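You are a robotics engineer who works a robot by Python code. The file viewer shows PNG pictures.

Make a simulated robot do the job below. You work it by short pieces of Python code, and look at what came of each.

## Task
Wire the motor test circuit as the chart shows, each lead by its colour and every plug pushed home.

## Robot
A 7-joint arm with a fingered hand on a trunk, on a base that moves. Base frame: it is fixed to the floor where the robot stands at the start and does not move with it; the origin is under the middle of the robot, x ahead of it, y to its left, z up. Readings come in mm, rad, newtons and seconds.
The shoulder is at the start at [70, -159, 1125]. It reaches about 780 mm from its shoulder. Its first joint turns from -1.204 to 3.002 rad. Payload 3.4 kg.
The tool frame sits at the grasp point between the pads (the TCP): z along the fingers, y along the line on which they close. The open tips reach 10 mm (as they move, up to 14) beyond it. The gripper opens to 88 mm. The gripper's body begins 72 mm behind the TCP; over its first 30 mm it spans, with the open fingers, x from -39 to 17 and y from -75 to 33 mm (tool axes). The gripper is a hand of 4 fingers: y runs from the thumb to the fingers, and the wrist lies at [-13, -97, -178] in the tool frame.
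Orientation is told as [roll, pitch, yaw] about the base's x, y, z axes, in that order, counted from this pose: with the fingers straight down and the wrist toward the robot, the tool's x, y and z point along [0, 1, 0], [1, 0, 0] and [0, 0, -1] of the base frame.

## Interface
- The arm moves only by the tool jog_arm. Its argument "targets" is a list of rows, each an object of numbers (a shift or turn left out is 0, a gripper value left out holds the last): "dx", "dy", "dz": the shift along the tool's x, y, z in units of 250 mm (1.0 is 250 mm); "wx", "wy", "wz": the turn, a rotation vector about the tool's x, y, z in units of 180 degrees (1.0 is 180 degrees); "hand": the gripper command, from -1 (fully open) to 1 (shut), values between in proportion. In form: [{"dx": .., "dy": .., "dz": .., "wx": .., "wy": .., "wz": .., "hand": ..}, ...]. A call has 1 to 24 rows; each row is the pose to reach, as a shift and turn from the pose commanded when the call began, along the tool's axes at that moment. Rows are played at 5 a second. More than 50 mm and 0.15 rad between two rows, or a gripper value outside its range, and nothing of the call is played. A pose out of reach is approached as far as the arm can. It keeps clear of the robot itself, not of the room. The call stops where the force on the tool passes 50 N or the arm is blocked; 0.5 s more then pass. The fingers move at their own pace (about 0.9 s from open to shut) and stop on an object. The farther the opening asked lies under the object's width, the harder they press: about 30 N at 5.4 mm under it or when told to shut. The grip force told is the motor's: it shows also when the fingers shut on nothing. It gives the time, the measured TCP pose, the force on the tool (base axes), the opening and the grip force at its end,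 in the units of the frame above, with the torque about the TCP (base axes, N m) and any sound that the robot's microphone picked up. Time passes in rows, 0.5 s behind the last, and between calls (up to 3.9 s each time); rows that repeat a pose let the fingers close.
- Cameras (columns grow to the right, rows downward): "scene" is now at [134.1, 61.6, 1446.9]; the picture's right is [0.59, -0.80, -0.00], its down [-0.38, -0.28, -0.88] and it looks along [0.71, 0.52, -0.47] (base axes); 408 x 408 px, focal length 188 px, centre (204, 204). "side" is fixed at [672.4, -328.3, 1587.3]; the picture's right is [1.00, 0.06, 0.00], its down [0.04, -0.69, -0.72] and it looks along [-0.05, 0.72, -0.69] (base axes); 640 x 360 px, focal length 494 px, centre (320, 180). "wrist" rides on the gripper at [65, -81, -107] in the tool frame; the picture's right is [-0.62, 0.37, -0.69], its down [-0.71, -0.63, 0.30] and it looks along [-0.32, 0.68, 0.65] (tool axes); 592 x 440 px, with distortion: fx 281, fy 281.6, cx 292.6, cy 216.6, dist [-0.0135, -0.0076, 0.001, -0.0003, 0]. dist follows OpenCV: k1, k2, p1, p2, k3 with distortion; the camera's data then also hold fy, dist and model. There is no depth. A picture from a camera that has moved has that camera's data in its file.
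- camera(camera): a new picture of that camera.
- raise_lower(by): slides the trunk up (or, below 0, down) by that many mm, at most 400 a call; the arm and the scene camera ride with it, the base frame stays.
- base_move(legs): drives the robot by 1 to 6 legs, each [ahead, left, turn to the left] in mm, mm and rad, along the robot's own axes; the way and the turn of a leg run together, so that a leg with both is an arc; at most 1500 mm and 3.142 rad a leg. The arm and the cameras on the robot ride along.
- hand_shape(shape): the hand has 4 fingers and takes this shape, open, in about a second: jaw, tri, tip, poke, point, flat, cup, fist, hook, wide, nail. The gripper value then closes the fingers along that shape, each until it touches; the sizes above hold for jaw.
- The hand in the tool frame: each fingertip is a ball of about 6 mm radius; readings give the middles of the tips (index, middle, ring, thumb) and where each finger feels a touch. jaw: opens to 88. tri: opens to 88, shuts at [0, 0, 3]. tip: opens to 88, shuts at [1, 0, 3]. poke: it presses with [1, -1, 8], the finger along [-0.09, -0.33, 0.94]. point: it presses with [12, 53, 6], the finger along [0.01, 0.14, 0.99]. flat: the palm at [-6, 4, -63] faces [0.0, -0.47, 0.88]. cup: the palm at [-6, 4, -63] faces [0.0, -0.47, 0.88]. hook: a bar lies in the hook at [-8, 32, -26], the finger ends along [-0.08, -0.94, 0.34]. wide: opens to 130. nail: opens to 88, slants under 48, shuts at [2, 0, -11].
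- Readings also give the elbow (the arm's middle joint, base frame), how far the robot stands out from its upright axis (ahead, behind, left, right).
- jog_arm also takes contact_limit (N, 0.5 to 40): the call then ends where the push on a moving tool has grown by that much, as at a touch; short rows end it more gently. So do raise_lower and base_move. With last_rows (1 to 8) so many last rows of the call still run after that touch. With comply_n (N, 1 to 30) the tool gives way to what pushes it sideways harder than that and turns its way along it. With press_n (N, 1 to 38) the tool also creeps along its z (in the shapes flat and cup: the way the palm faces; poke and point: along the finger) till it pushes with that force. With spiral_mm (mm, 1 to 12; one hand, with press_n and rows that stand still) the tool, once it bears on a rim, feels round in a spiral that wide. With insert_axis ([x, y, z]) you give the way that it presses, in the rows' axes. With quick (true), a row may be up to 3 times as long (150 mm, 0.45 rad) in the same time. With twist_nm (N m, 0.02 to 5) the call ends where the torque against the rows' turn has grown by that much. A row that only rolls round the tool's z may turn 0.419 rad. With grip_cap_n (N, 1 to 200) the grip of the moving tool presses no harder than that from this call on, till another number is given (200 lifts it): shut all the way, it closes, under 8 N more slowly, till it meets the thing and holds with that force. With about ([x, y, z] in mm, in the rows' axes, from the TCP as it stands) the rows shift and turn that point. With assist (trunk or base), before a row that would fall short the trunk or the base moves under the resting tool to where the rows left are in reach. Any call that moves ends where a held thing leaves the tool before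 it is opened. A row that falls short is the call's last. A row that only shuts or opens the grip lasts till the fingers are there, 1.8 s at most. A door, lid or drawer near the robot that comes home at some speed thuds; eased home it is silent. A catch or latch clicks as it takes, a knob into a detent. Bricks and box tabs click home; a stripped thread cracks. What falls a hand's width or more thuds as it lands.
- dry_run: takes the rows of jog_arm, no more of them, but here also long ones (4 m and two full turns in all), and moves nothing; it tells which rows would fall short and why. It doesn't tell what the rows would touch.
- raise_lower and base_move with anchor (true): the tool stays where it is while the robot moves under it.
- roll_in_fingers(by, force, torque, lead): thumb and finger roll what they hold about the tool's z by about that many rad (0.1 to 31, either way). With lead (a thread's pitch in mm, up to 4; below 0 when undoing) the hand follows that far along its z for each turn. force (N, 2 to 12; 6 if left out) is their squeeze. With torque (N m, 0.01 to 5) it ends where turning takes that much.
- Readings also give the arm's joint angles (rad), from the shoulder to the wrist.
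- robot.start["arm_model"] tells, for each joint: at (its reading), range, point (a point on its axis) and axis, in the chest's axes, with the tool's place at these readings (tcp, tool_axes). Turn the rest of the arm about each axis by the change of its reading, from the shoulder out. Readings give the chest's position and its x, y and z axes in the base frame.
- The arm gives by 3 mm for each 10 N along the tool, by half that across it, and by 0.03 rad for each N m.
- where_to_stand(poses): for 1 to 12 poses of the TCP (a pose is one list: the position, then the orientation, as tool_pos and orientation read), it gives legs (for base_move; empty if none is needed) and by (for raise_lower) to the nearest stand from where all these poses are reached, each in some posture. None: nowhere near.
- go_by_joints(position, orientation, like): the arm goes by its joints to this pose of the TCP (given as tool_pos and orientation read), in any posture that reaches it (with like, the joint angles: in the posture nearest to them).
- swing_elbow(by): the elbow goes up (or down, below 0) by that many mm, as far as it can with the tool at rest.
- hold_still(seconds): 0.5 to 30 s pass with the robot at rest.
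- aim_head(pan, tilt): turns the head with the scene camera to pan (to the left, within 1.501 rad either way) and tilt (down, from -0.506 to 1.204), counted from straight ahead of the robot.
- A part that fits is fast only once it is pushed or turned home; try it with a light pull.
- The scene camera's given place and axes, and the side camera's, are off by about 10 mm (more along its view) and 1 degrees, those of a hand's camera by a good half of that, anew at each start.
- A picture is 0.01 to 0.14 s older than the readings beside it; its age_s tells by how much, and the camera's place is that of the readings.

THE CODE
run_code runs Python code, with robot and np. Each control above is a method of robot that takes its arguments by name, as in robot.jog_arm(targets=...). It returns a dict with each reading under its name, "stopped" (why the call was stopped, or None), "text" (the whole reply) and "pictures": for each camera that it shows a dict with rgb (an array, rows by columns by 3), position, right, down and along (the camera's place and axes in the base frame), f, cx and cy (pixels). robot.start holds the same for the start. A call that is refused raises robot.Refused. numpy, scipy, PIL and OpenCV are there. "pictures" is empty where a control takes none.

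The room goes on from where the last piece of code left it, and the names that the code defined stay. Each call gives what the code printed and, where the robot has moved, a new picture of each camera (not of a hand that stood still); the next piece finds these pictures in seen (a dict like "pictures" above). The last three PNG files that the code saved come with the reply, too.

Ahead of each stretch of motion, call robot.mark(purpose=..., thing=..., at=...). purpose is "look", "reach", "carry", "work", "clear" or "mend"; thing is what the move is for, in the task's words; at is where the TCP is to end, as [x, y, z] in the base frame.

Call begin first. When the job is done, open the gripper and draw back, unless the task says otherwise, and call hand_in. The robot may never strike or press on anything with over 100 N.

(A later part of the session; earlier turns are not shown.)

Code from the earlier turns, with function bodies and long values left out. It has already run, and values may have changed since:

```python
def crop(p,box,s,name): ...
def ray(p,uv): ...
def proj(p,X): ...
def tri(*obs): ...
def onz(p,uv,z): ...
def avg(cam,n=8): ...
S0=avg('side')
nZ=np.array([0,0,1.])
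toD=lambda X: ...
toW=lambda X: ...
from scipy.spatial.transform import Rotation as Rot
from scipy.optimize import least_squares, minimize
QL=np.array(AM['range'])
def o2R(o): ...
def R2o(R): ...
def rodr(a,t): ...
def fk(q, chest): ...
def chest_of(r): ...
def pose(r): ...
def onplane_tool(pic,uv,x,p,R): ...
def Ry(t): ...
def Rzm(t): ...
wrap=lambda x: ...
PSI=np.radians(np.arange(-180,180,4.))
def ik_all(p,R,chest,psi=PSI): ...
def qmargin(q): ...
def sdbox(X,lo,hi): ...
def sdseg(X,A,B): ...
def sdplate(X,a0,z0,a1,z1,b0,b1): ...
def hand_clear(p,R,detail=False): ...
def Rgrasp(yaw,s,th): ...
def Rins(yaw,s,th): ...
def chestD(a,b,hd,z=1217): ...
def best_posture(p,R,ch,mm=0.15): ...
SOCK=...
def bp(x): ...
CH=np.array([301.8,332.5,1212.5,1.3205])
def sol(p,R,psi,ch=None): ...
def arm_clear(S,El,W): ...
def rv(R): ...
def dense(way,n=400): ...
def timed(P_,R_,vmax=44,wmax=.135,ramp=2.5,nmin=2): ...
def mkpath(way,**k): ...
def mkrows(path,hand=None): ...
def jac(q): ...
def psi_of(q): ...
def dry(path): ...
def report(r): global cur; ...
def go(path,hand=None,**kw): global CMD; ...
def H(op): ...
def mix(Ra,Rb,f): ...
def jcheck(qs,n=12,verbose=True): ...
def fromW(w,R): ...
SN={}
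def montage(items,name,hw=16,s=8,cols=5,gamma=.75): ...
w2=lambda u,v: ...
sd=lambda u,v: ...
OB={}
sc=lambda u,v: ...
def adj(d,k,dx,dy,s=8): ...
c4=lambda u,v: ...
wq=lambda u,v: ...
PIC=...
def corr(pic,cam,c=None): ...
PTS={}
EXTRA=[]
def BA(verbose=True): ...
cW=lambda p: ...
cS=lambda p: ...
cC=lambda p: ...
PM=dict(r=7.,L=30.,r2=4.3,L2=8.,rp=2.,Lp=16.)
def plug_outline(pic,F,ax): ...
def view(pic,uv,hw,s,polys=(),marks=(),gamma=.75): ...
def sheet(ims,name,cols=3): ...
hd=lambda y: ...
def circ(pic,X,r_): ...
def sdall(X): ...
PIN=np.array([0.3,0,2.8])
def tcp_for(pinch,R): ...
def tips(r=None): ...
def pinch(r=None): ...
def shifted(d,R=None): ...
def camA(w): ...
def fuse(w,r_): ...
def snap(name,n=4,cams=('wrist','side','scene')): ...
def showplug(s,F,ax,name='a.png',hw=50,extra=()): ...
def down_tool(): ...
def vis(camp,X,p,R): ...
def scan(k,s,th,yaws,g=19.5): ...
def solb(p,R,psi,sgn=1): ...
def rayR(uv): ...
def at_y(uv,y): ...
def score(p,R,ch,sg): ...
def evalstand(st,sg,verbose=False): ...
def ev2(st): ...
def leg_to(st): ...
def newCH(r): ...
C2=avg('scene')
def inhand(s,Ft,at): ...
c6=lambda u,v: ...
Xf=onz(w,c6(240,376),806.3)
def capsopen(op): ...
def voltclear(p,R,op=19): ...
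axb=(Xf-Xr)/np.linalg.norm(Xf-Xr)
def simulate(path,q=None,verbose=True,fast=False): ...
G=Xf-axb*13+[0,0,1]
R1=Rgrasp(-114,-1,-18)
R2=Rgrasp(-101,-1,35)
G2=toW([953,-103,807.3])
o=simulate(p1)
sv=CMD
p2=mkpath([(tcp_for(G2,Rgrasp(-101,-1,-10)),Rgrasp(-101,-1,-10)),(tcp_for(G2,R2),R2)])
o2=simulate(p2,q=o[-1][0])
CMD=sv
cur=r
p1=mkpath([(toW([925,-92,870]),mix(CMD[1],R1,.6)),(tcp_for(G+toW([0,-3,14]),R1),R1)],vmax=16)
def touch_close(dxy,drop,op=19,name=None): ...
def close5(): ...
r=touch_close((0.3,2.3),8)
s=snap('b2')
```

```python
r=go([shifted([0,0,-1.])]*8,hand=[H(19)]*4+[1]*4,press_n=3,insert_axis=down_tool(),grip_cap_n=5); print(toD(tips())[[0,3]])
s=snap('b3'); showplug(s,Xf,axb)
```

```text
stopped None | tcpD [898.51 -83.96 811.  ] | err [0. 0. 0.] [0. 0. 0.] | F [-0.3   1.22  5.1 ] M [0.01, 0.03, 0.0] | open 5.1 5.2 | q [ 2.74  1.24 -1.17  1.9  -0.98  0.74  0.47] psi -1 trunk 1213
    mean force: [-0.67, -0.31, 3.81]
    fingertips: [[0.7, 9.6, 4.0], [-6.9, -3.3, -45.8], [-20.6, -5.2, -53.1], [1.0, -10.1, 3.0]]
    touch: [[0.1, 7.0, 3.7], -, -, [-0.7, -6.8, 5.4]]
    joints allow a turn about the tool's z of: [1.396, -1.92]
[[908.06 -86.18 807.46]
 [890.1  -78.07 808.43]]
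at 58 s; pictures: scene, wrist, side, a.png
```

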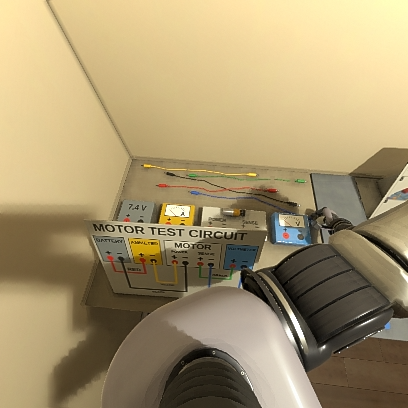

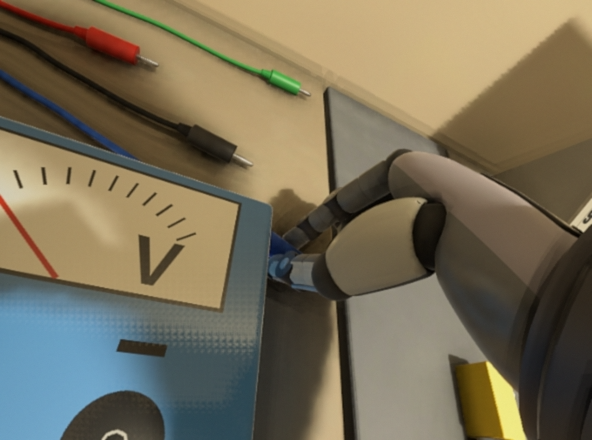

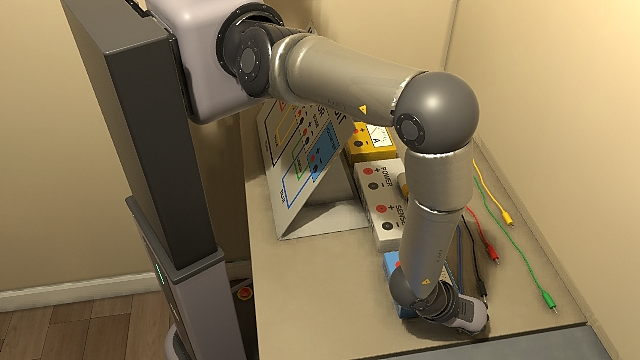

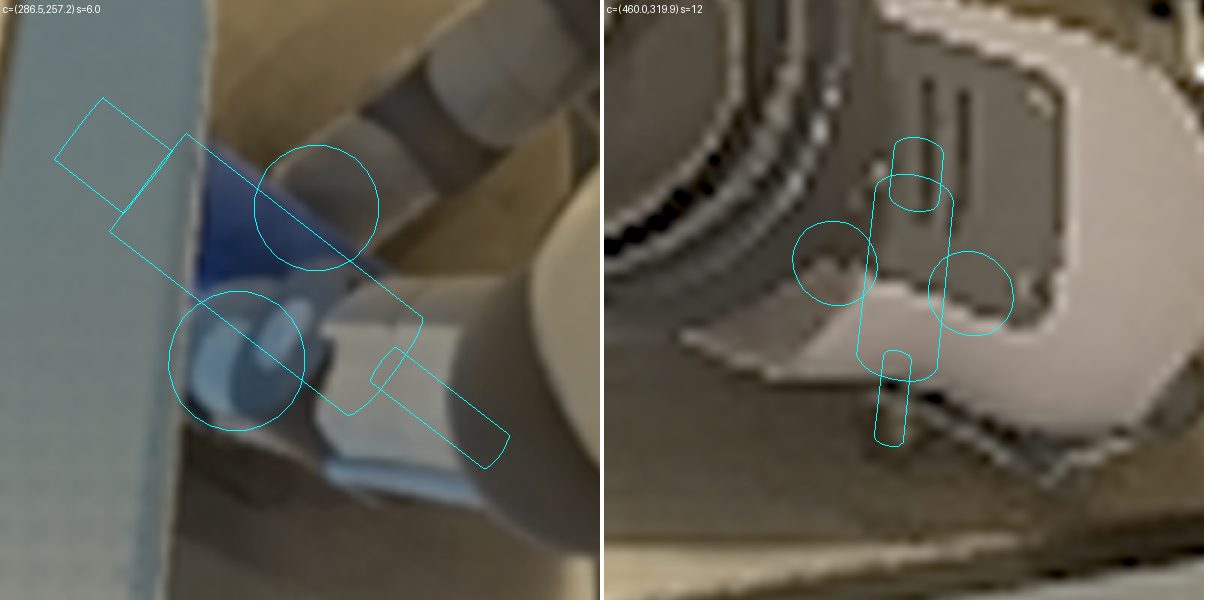

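```python
z0=CMD[0][2]
Ra=Rgrasp(-96,-1,-18); Pa=tcp_for(toW([955,-108,807]),Ra); Pa[2]=z0-.3
path=mkpath([(CMD[0]+toW([4,-6,7]),CMD[1]),((CMD[0]+Pa)/2+toW([0,-6,9]),mix(CMD[1],Ra,.5)),(Pa+[0,0,5],Ra),(Pa,Ra)],vmax=14)
r=go(path+[path[-1]]*2,hand=[1]*len(path)+[H(20)]*2)
s=snap('b4'); F_=pinch(s['r'])+hd(-98)*13; F_[2]=806.3; showplug(s,F_,hd(-98)); print(toD(F_))
```

```text
stopped None | tcpD [ 955.98 -109.23  809.7 ] | err [ 1.1  -0.09 -1.  ] [0.24 0.21 0.1 ] | F [ 0.61 -0.06  4.5 ] M [0.01, 0.03, 0.0] | open 19.2 0.0 | q [ 2.54  1.28 -0.91  1.53 -1.61  0.64  0.93] psi 2 trunk 1213
    mean force: [-0.2, -0.22, 4.42]
    fingertips: [[0.7, 12.9, 2.1], [-6.8, -3.0, -42.7], [-20.8, -5.4, -48.7], [1.3, -11.7, 1.8]]
    touch: [[-3.9, 14.1, 9.1], -, -, [-2.6, -12.3, 9.2]]
    joints allow a turn about the tool's z of: [3.142, -0.873]
[ 954.39 -120.84  806.3 ]
at 61 s; pictures: scene, wrist, side, a.png
```

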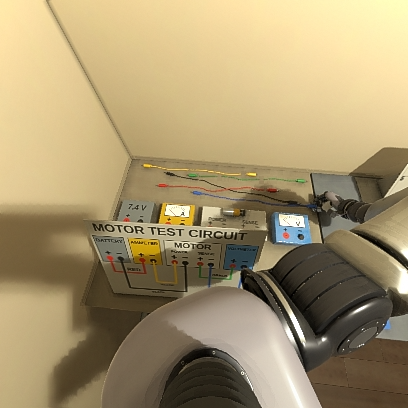

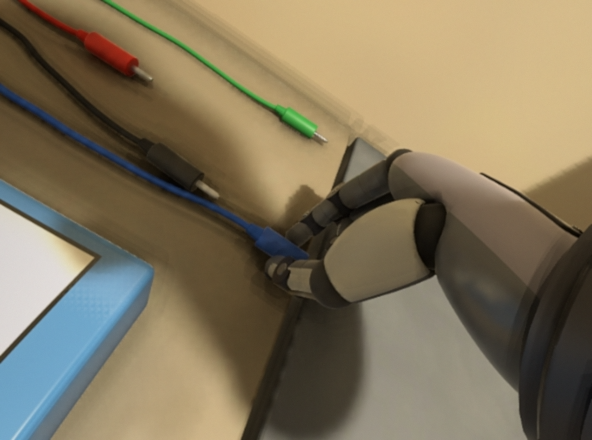

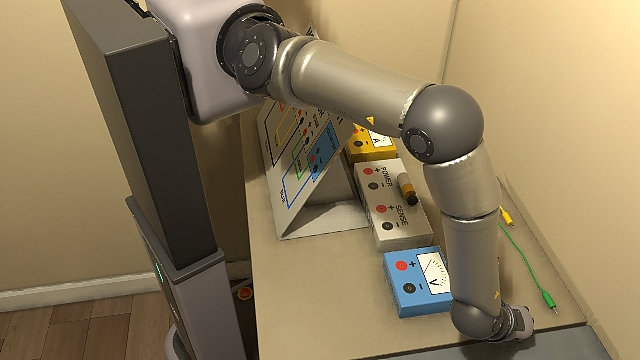

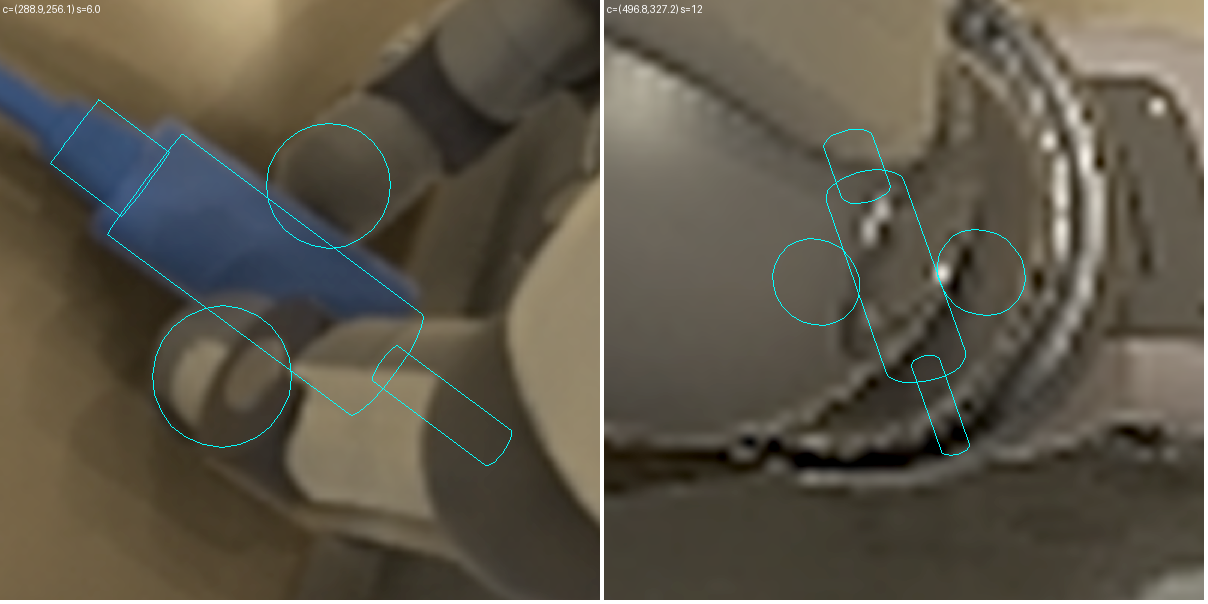

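```python
robot.mark(purpose='reach',thing='blue lead, right plug',at=[round(x) for x in toW([957,-100,809])])
axb=hd(-98); Fb=toW([954.7,-118.8,806.3]); G=Fb-axb*18.5
R2=Rgrasp(-98,-1,35); pc_=pinch(s['r'])
P_,R_=dense([(pc_,CMD[1]),(pc_+[0,0,5],mix(CMD[1],R2,.12)),(G+[0,0,8],R2)])
P_=np.array([p-Rm@PIN for p,Rm in zip(P_,R_.as_matrix())]); P_+=(CMD[0]-P_[0])*np.linspace(1,0,len(P_))[:,None]
path=timed(P_,R_,wmax=.13); o=simulate(path,verbose=False); print(o[-1],min(x[2] for x in o))
r=go(path,hand=H(19))
s=snap('b5'); print(toD(tips(s['r']))[[0,3]],toD(pinch(s['r'])),toD(G)); showplug(s,Fb,axb)
```

```text
(array([ 1.89,  0.67, -0.44,  1.93,  0.23,  0.88, -0.54]), np.float64(-17.140528969531996), np.float64(13.196127303565927), np.float64(81.106909876327), np.float64(0.17483743380826702), (-92, 128)) 13.196127303565927
stopped None | tcpD [957.75 -98.53 815.  ] | err [ 0.28  0.6  -1.77] [-0.    0.46 -0.07] | F [ 0.56 -0.25 -0.6 ] M [0.04, 0.01, 0.02] | open 18.2 0.1 | q [ 1.9   0.66 -0.44  1.93  0.24  0.87 -0.54] psi -17 trunk 1213
    fingertips: [[0.0, 15.5, 4.1], [-7.3, -3.1, -39.5], [-21.3, -5.3, -46.0], [-0.1, -16.2, 2.8]]
    joints allow a turn about the tool's z of: [5.76, -1.92]
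[[ 972.36 -103.42  811.12]
 [ 941.08  -98.32  812.49]] [ 956.72 -100.87  811.8 ] [ 957.27 -100.48  806.3 ]
at 64 s; pictures: scene, wrist, side, a.png
```

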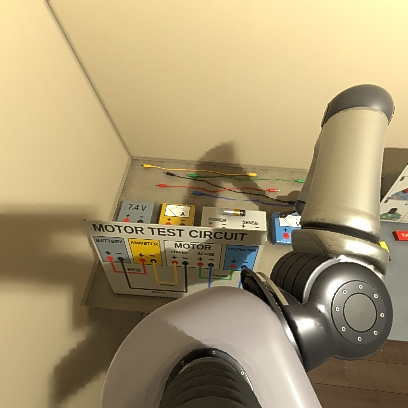

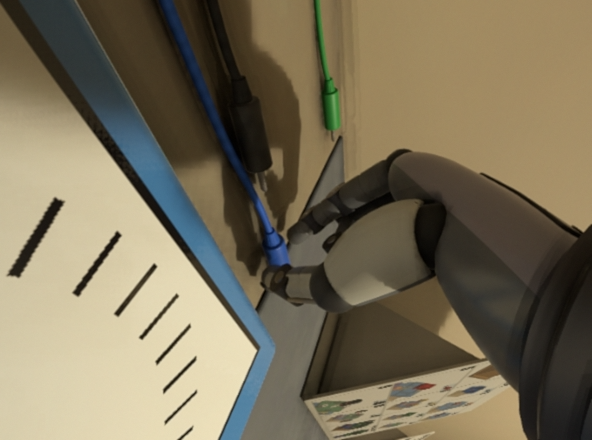

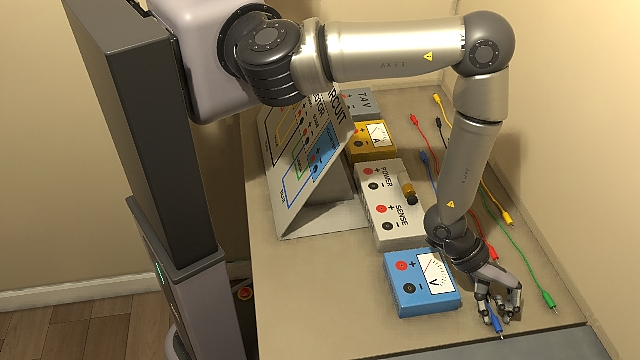

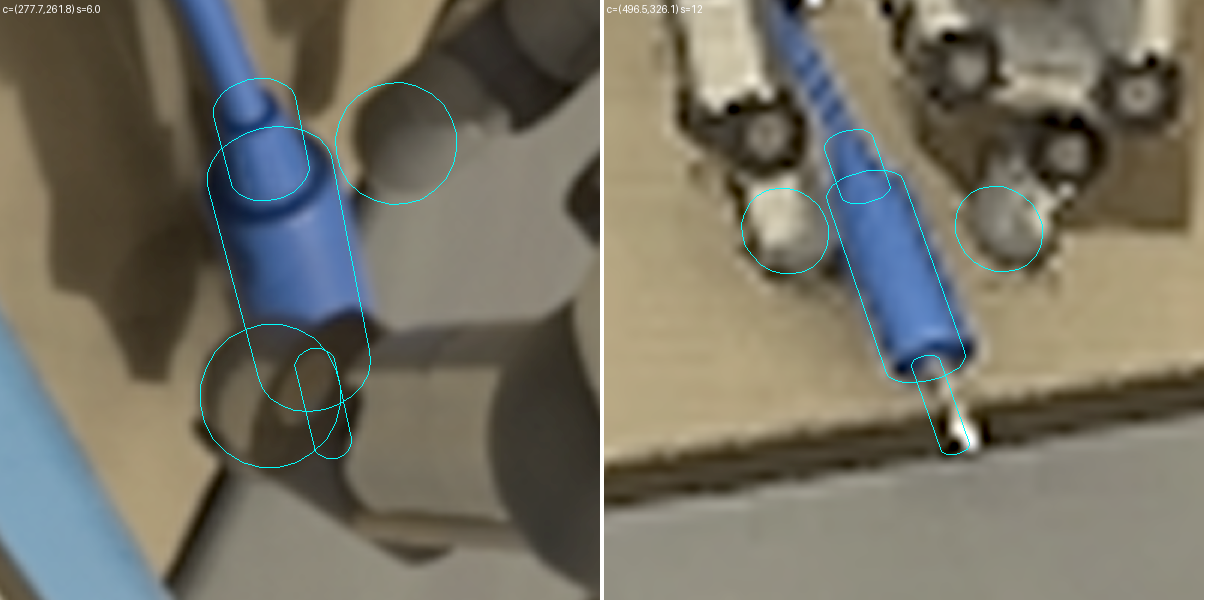

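```python
def grab(dxy,drop,op=19):
    d=toW([dxy[0],dxy[1],0]); n=max(1,int(np.ceil(drop/6)))
    path=[shifted(d*min(1,(i+1)/n*1.4)+[0,0,-drop*(i+1)/n]) for i in range(n)]; path+=[path[-1]]*7
    r=go(path,hand=[H(op)]*(n+3)+[1]*4,press_n=3,insert_axis=down_tool(),grip_cap_n=5); print(toD(tips())[[0,3]]); return r
r=grab((0.9,0.2),5)
s=snap('b6'); showplug(s,Fb,axb)
```

```text
stopped None | tcpD [959.62 -98.5  810.8 ] | err [0. 0. 0.] [0. 0. 0.] | F [ 0.33 -0.71  4.1 ] M [-0.01, -0.03, -0.01] | open 3.1 5.1 | q [ 1.87  0.66 -0.42  1.91  0.25  0.87 -0.54] psi -17 trunk 1213
    mean force: [0.85, -0.15, 4.07]
    fingertips: [[1.0, 8.9, 4.5], [-7.2, -3.0, -45.1], [-21.0, -5.8, -49.8], [-0.1, -10.4, 2.7]]
    touch: [[1.3, 6.9, 7.2], -, -, [1.1, -7.7, 3.6]]
    joints allow a turn about the tool's z of: [5.76, -1.92]
[[ 968.17 -101.5   806.52]
 [ 949.08  -98.67  808.68]]
at 66 s; pictures: scene, wrist, side, a.png
```

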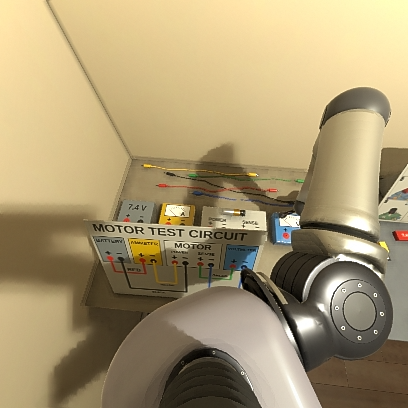

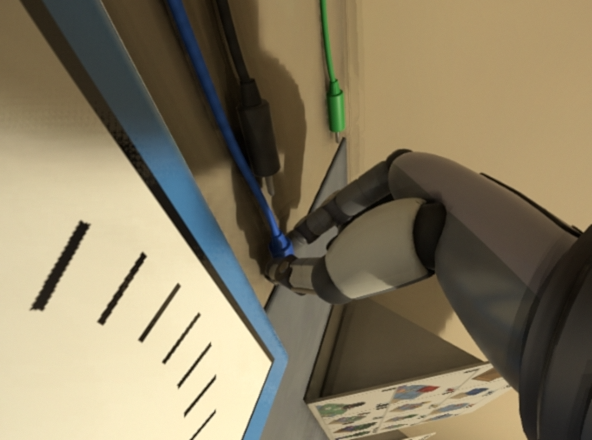

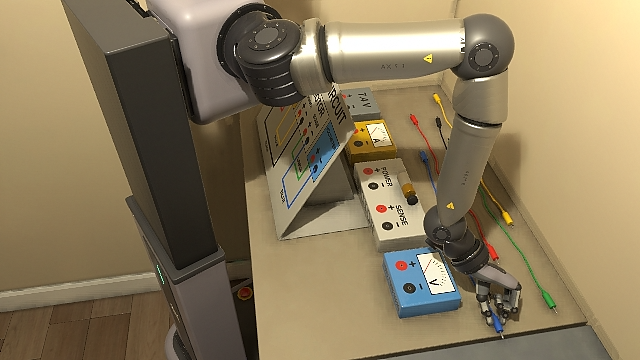

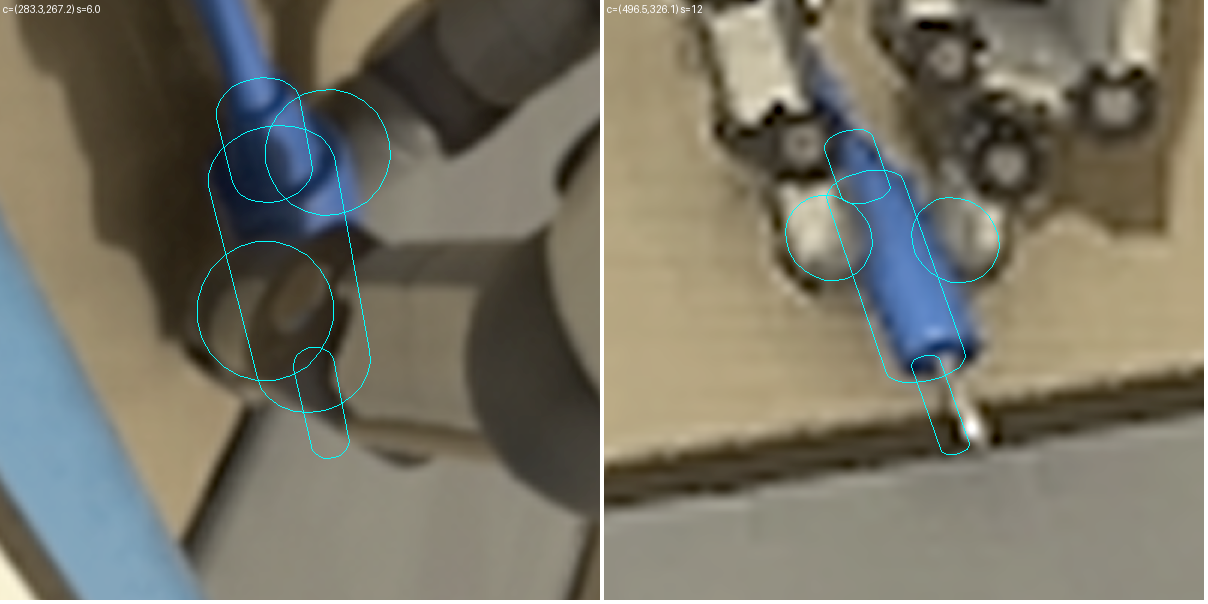

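```python
robot.mark(purpose='carry',thing='blue lead, right plug to voltmeter minus',at=[round(x) for x in toW([820,-26,862])])
Rg=CMD[1]; Rv=Rins(140,-1,35); Pv=tcp_for(toW([*SOCK['V-'],841.6+18.5+13.3+10]),Rv)
path=mkpath([(CMD[0]+[0,0,18],Rg),(toW([935,-102,868]),mix(Rg,Rv,.35)),(toW([865,-68,897]),mix(Rg,Rv,.85)),(Pv,Rv)],vmax=30,wmax=.125)
o=simulate(path); dry(path)
r=go(path,hand=1)
s=snap('b7')
th=np.radians(35); at=np.array([-np.cos(th),0,np.sin(th)]); Ft=np.array([0.6,-0.6,3.4])+18.5*at
showplug(s,*inhand(s,Ft,at),extra=[PTS['V-']])
```

```text
0 [960. -99. 817.] [ 1.89  0.66 -0.44  1.93  0.24  0.87 -0.54] psi-17 h15 a81 e0 (-92, 128)
3 [ 950. -100.  855.] [ 2.28  0.77 -0.72  2.01 -0.22  0.63 -0.43] psi-10 h40 a127 e0 (-100, 128)
6 [ 936. -102.  868.] [ 2.83  1.   -1.05  1.87 -1.45  0.23  0.36] psi8 h54 a132 e0 (-108, 128)
9 [916. -97. 881.] [ 2.53  0.97 -1.03  1.63 -2.16  0.79  1.14] psi-9 h58 a98 e0 (-112, 128)
12 [885. -81. 894.] [ 2.41  1.09 -0.97  1.41 -2.4   1.21  1.29] psi-11 h57 a59 e0 (-124, 128)
15 [838. -44. 891.] [ 2.24  1.23 -0.76  1.3  -2.58  1.47  1.32] psi-7 h40 a62 e0 (-116, 128)
17 [822. -28. 885.] [ 2.14  1.27 -0.64  1.31 -2.63  1.51  1.31] psi-6 h32 a75 e0 (-108, 128)
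rows 18 min hand 15 min arm 53 qm 0.13 maxerr 0.2
dry: every row is in reach
stopped None | tcpD [820.43 -28.39 884.8 ] | err [-1.74 -0.43  0.04] [ 0.12  0.05 -0.09] | F [0.93 0.38 0.1 ] M [0.01, -0.04, 0.0] | open 2.5 2.8 | q [ 2.01  1.21 -0.62  1.32 -2.53  1.54  1.24] psi -13 trunk 1213
    fingertips: [[1.0, 8.9, 4.5], [-7.2, -3.0, -45.1], [-20.1, -4.8, -52.0], [-0.1, -10.4, 2.7]]
    touch: [[1.5, 6.2, 5.3], -, -, [0.7, -6.6, 3.5]]
    joints allow a turn about the tool's z of: [2.269, -0.698]
at 71 s; pictures: scene, wrist, side, a.png
```

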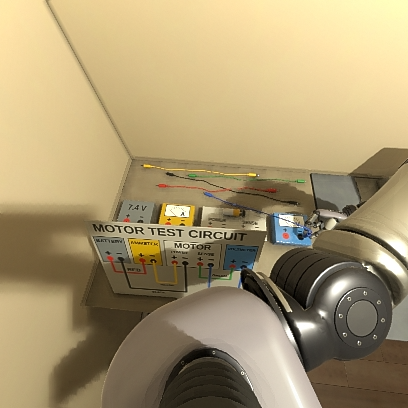

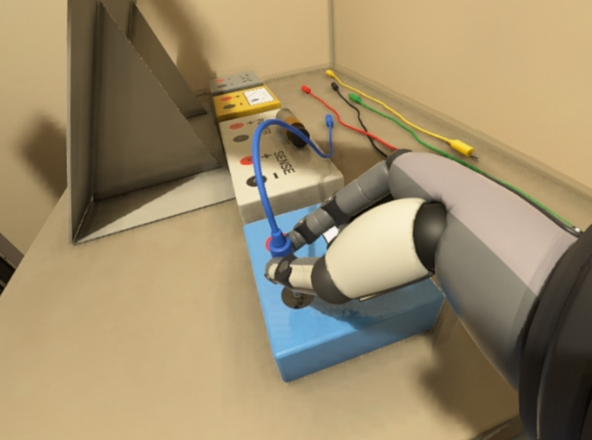

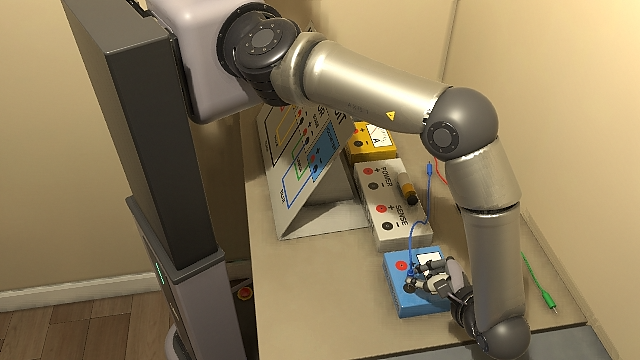

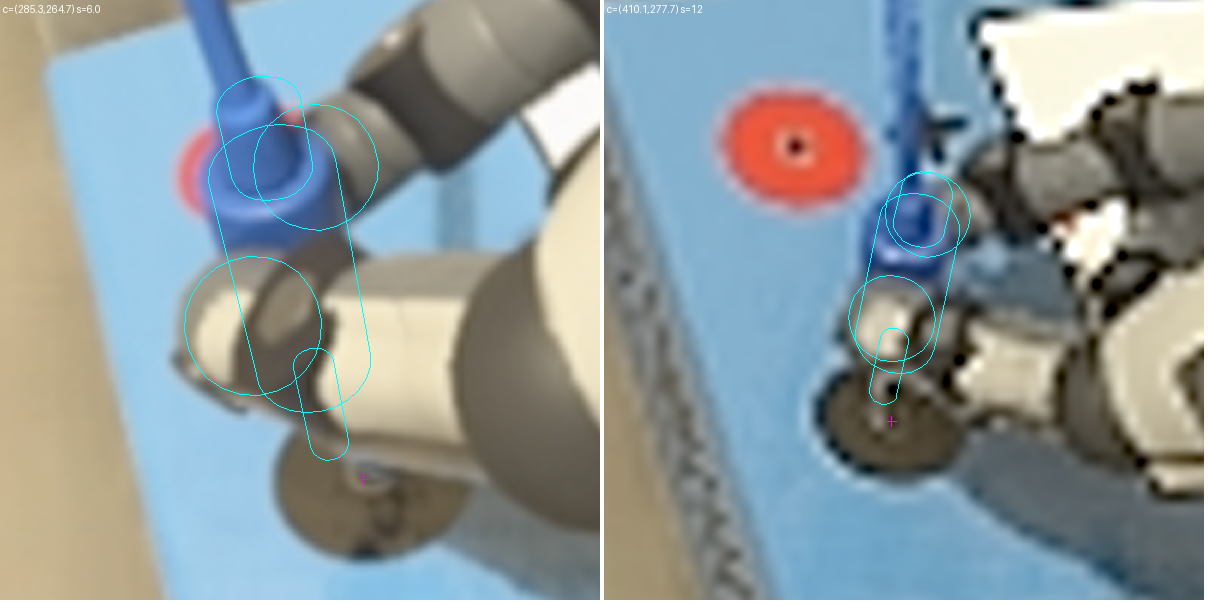

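```python
s=snap('b7',n=10)
w=cW(s['wrist']); sp=cS(s['side']); hc_=cC(s['scene'])
sheet([view(w,(283,245),25,14),view(w,(296,295),25,14,gamma=.6),view(sp,(410,280),14,25,gamma=.6),view(hc_,(302,232),14,25)],'a.png',2)
print('V- proj wrist',proj(w,PTS['V-']),'side',proj(sp,PTS['V-']),'V+',proj(w,PTS['V+']))
for k in('S-','S+','P-','P+','A-','A+','B-','B+'): print(k,proj(w,toW([*SOCK[k],841.6])))
sheet([view(w,(245,130),65,7,marks=[proj(w,toW([*SOCK[k],841.6])) for k in SOCK])],'b.png')
```

```text
V- proj wrist [295.94 294.77] side [409.1 287.9] V+ [276.81 243.34]
S- [254.69 180.49]
S+ [247.34 159.97]
P- [238.78 137.82]
P+ [234.52 125.29]
A- [227.99 105.4 ]
A+ [224.96  97.63]
B- [219.81  84.69]
B+ [217.8  79.5]
at 71 s; pictures: a.png, b.png
```

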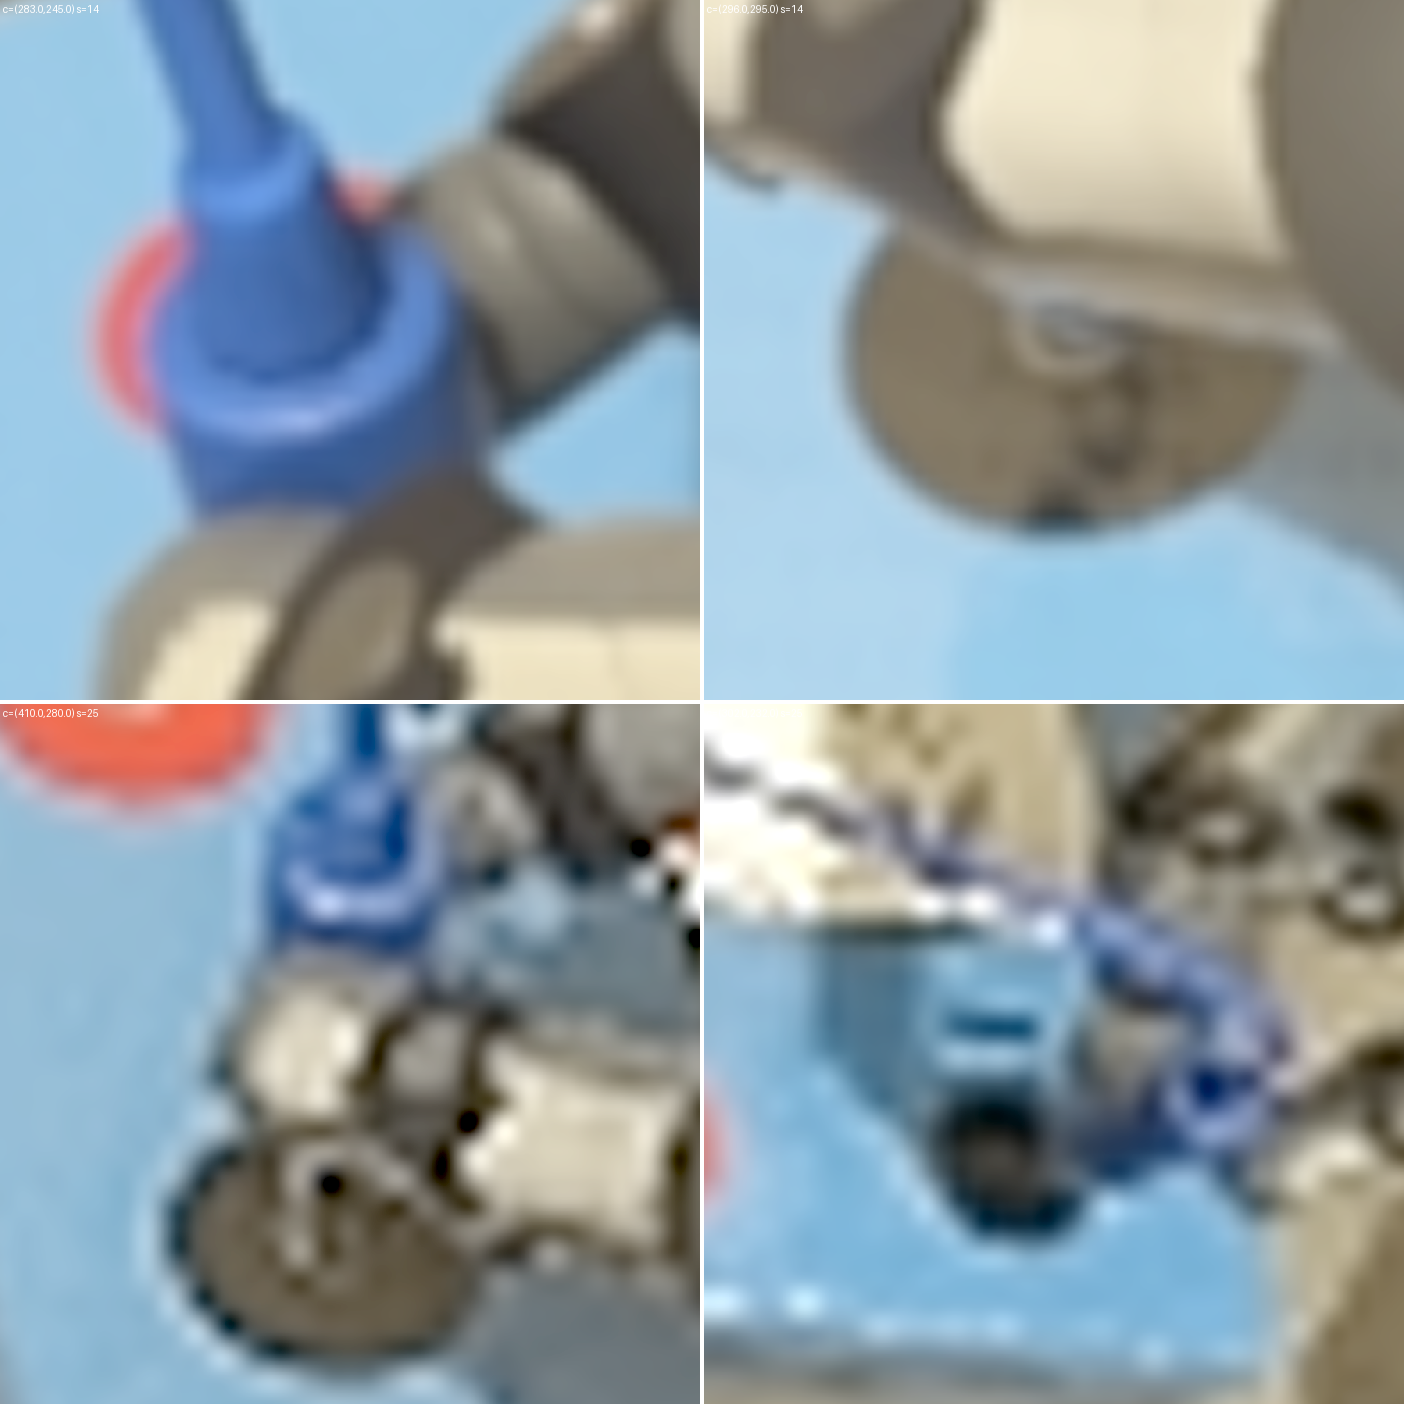

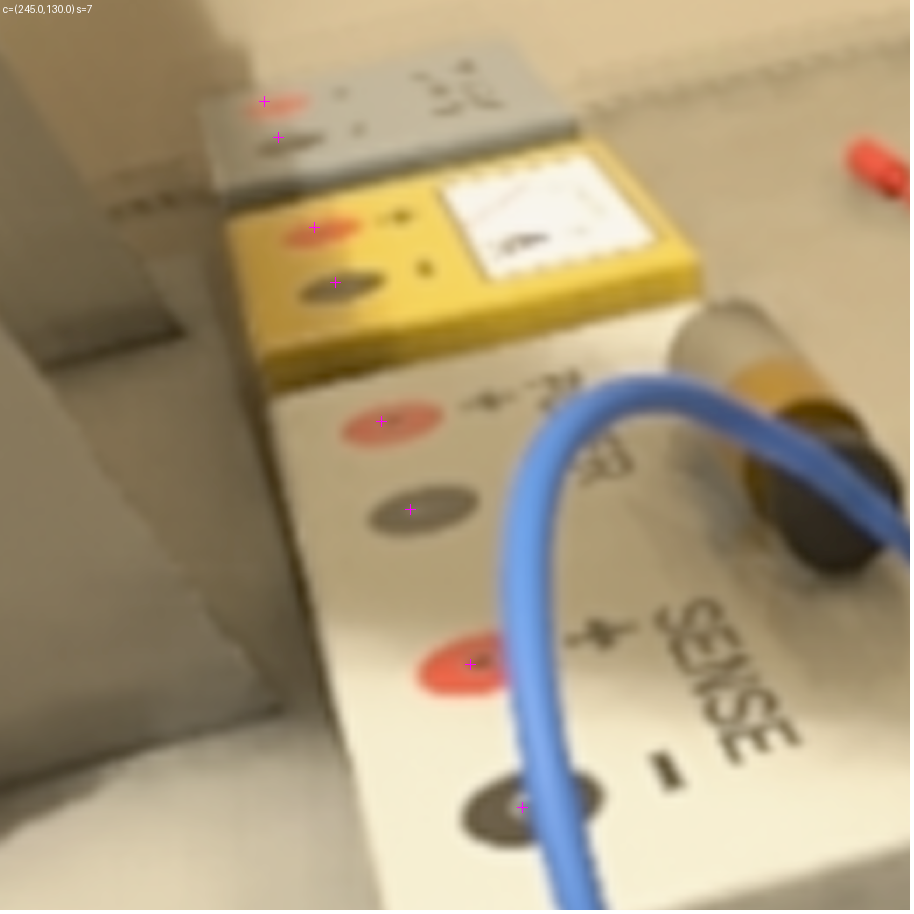

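```python
b7=lambda u,v:(180+u/7,65+v/7)
OB['Wd']={'V-':(297.5,293.0),'B+':b7(277,105),'B-':b7(292,143),'A+':b7(322,232),'A-':b7(342,287),'P+':b7(392,424),'P-':b7(423,510),'S+':b7(480,662),'S-':b7(533,806)}
PIC['Wd']=(s['wrist'],'wrist',s['r'])
OB['S0'].update({'P+':sd(447.5,564.5),'P-':sd(465.5,616.5),'A-':sd(414,467.5)})
OB['We']={'V-':(17.5,250.5),'voBR':(191.5,252),'voBL':(134,96.5),'idx':(240+415/6,195+190/6),'thumb':(240+305/6,195+450/6)}; PIC['We']=(SN['a14']['wrist'],'wrist',SN['a14']['r'])
c2=lambda u,v:(40+u/4-.5,60+v/4-.5)
OB['C2']={'V+':c2(985,703),'B+':c2(346,643),'A+':c2(513,659),'greenR':c2(1044,485),'greenL':c2(611,462),'chTL':c2(177,640)}; PIC['C2']=(C2,'scene',None)
for k in SOCK: PTS.setdefault(k,toW([*SOCK[k],841.6]))
EXTRA[:]=[lambda X,zd,zb:np.array([(np.linalg.norm(X[a+'+']-X[a+'-'])-np.linalg.norm(X['V+']-X['V-']))/1. for a in 'AB'])]
BA(False)
for k in SOCK: SOCK[k]=tuple(toD(PTS[k])[:2])
print({k:np.round(v,1).tolist() for k,v in SOCK.items()})
def fitplug(s,obs,g0,at0,wprior=1.):
    """obs: list of (cam, station along axis from the front face, uv, sigma)"""
    cams={'w':cW(s['wrist']),'s':cS(s['side']),'h':cC(s['scene'])}; p,R=pose(s['r']); pc=pinch(s['r'])
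    def un(x):
        a=Rot.from_rotvec(x[3:6]).apply(R@at0); return pc+R@at0*g0+x[:3],a
    def res(x):
        F,a=un(x);o=[(proj(cams[c],F+a*t)-uv)/sg for c,t,uv,sg in obs]
        d=pc-F; o.append((d-a*(d@a))/(.8/wprior)); o.append([(d@a+g0)/2]); o.append(x[3:6]/.15); return np.concatenate(o)
    z=least_squares(res,np.zeros(6)); F,a=un(z.x); d=pc-F
    print('resid',np.round(z.fun[:2*len(obs)],1),'grip',round(-d@a,1),'pinch off (tool)',R.T@(d-a*(d@a)),'axis D',toD(a),'tilt',round(np.degrees(np.arccos(-a[2])),1),'tip',toD(F+a*PM['Lp']))
    return F,a
F,a=fitplug(s,[('w',-27.7,(279.6,243.2),.4),('w',-35.7,(276,232),.5),('s',-27.7,(410.2,272.2),.5)],18.5,at)
showplug(s,F,a,extra=[PTS['V-']],hw=45); print(toD(F+a*13.3-PTS['V-']))
```

```text
cost 37.9 zd 800.5 zb 841.3 {'wrist': array([-0.82,  6.55, -6.78, -0.54, -0.5 ,  0.15]), 'side': array([ 0.81,  3.07,  3.55, -0.03,  0.21,  0.18]), 'scene': array([-3.31,  0.29,  8.1 , -0.29,  0.69,  0.69])}
big: {('Wa', 'thumb'): [2.3, 0.5], ('S0', 'deskBR'): [-0.3, 1.4], ('W0', 'deskBR'): [0.2, -1.9], ('S1', 'idx'): [-2.1, -0.2]}
{'B+': [838.1, 584.1], 'B-': [837.1, 533.4], 'A+': [833.6, 434.2], 'A-': [832.1, 383.5], 'P+': [829.3, 285.5], 'P-': [827.8, 237.8], 'S+': [826.3, 170.7], 'S-': [825.0, 122.5], 'V+': [821.8, 24.6], 'V-': [820.9, -26.0]}
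resid [-0.2  0.2  0.1  0.1  1.  -1. ] grip 18.5 pinch off (tool) [-0.05  0.03 -0.09] axis D [ 0.06 -0.08 -1.  ] tilt 5.5 tip [818.89 -29.97 851.32]
[-2.02 -4.    9.82]
at 71 s; pictures: a.png
```

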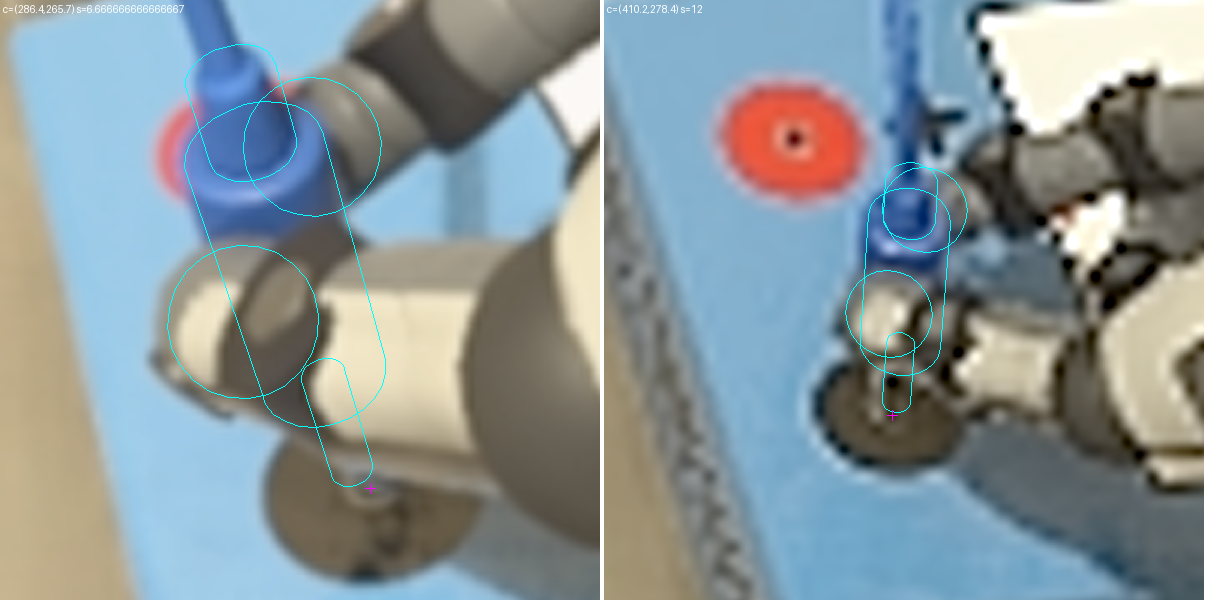

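```python
F,a=fitplug(s,[('w',-27.7,(279.6,243.2),.4),('w',-35.7,(276,232),1.),('s',-27.7,(410.2,272.2),.5),('s',11,(408.6,286.3),.5),('h',-27.7,(288+(1225-704)/25,218+(1095-704)/25),.7)],18.5,at)
print(toD(F+a*13.3-PTS['V-']))
def aligned(s,F,a,target,h,frac=1.):
    """commanded pose that puts the pin tip h above target with the plug upright"""
    p,R=pose(s['r']); c=np.cross(a,-nZ); Q=Rot.from_rotvec(c/np.linalg.norm(c)*np.arcsin(np.linalg.norm(c))*frac).as_matrix()
    tip=F+a*PM['Lp']; pn=target+[0,0,h]-Q@(tip-p); return (CMD[0]+pn-p,Q@CMD[1])
pa=aligned(s,F,a,PTS['V-'],3,.8); print(toD(pa[0]-CMD[0]),np.degrees(toD(rv(pa[1]@CMD[1].T))))
```

```text
resid [-0.4  0.3  0.6 -0.1  1.  -0.9  0.3 -0.3 -0.8 -0. ] grip 18.3 pinch off (tool) [-0.18  0.47 -0.25] axis D [ 0.02 -0.07 -1.  ] tilt 4.3 tip [817.14 -30.03 851.45]
[-3.77 -4.05  9.95]
[ 4.2   2.12 -7.  ] [ 3.33  0.74 -0.  ]
at 71 s; pictures: none, as the robot has not moved
```

```python
robot.mark(purpose='work',thing='blue plug into voltmeter minus',at=[round(x) for x in toW([821,-26,862])])
path=[((CMD[0]+pa[0])/2+[0,0,1],mix(CMD[1],pa[1],.6)),pa]+[(pa[0]+[0,0,-z],pa[1]) for z in(1.5,3,4.5,6,7.5,9)]
r=go(path,hand=1,contact_limit=2)
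s=snap('b8',n=8)
w=cW(s['wrist']); sp=cS(s['side']); hc_=cC(s['scene'])
print(toD(pinch(s['r'])))
sheet([view(w,(285,255),40,8),view(sp,(410,280),14,23,gamma=.6)],'a.png',2)
```

```text
stopped stopped in row 7: the force on the tool changed by as much as was asked; the commanded pose now lies on the row's line, as far along as the tool got | tcpD [825.81 -26.8  873.5 ] | err [0. 0. 0.] [0. 0. 0.] | F [-0.15 -0.17  0.7 ] M [0.01, 0.0, 0.02] | open 2.7 3.7 | q [ 1.79  1.22 -0.41  1.22 -2.5   1.62  1.26] psi -14 trunk 1213
    fingertips: [[1.0, 8.9, 4.5], [-7.2, -3.0, -45.1], [-20.1, -4.8, -52.0], [1.6, -11.8, 2.1]]
    touch: [[1.1, 6.4, 5.4], -, -, [1.0, -7.2, 4.3]]
    joints allow a turn about the tool's z of: [2.269, -0.524]
    stopped in row 7: the force on the tool changed by as much as was asked; the commanded pose now lies on the row's line, as far along as the tool got
[821.6  -25.16 872.77]
at 73 s; pictures: scene, wrist, side, a.png
```

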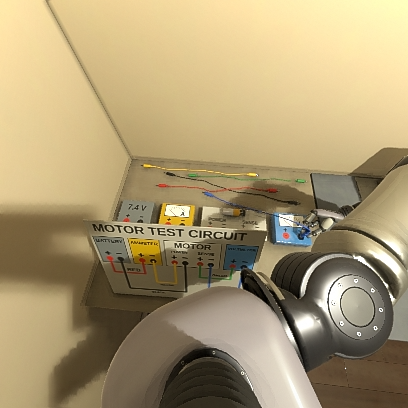

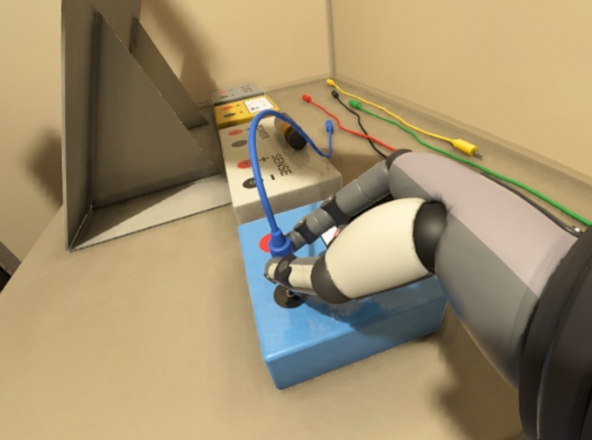

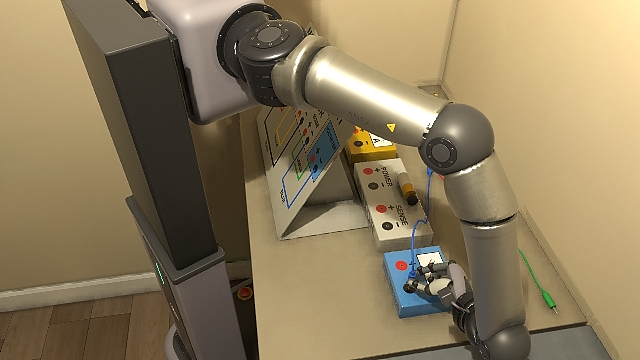

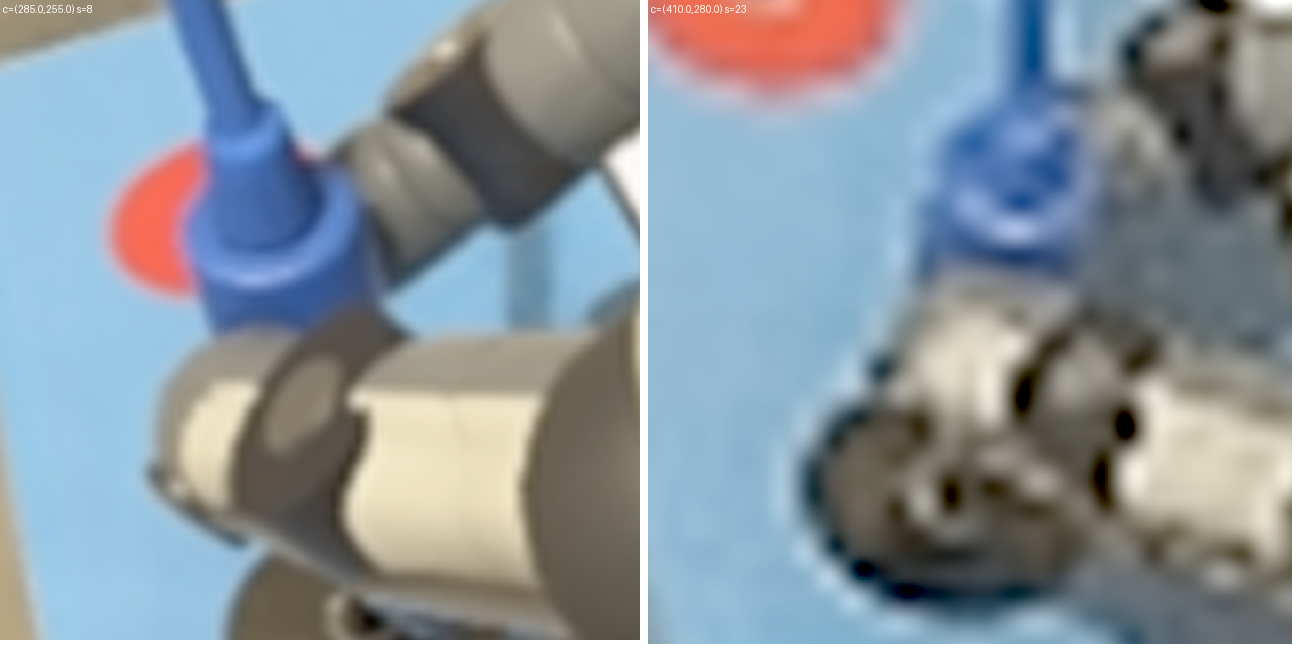

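```python
s=snap('b8',n=16)
w=cW(s['wrist']); sp=cS(s['side']); hc_=cC(s['scene'])
sheet([view(w,(290,293),18,18,gamma=.55),view(sp,(409,286),8,40,gamma=.55),view(hc_,(302,234),10,32,gamma=.6),view(cS(S0),(409,286),8,40,gamma=.55)],'a.png',2)
p,R=pose(s['r']); p0,R0_=pose(SN['b7']['r']); Ft=R0_.T@(F-p0); at=R0_.T@a
F1,a1=inhand(s,Ft,at); print(toD(F1+a1*13.3-PTS['V-']),proj(w,F1+a1*13.3),proj(w,PTS['V-']),proj(sp,F1+a1*13.3),proj(sp,PTS['V-']))
for d in([1,0,0],[0,1,0],[0,0,1]): print(proj(w,PTS['V-']+toW(d))-proj(w,PTS['V-']),proj(sp,PTS['V-']+toW(d))-proj(sp,PTS['V-']))
```

```text
[ 0.93  0.58 -1.2 ] [291.65 292.01] [290.21 292.01] [409.57 288.02] [409.26 287.99]
[ 1.53 -0.55] [ 0.54 -0.09]
[-0.47 -1.22] [-0.18 -0.47]
[-0.25 -1.01] [ 0.07 -0.32]
at 73 s; pictures: a.png
```

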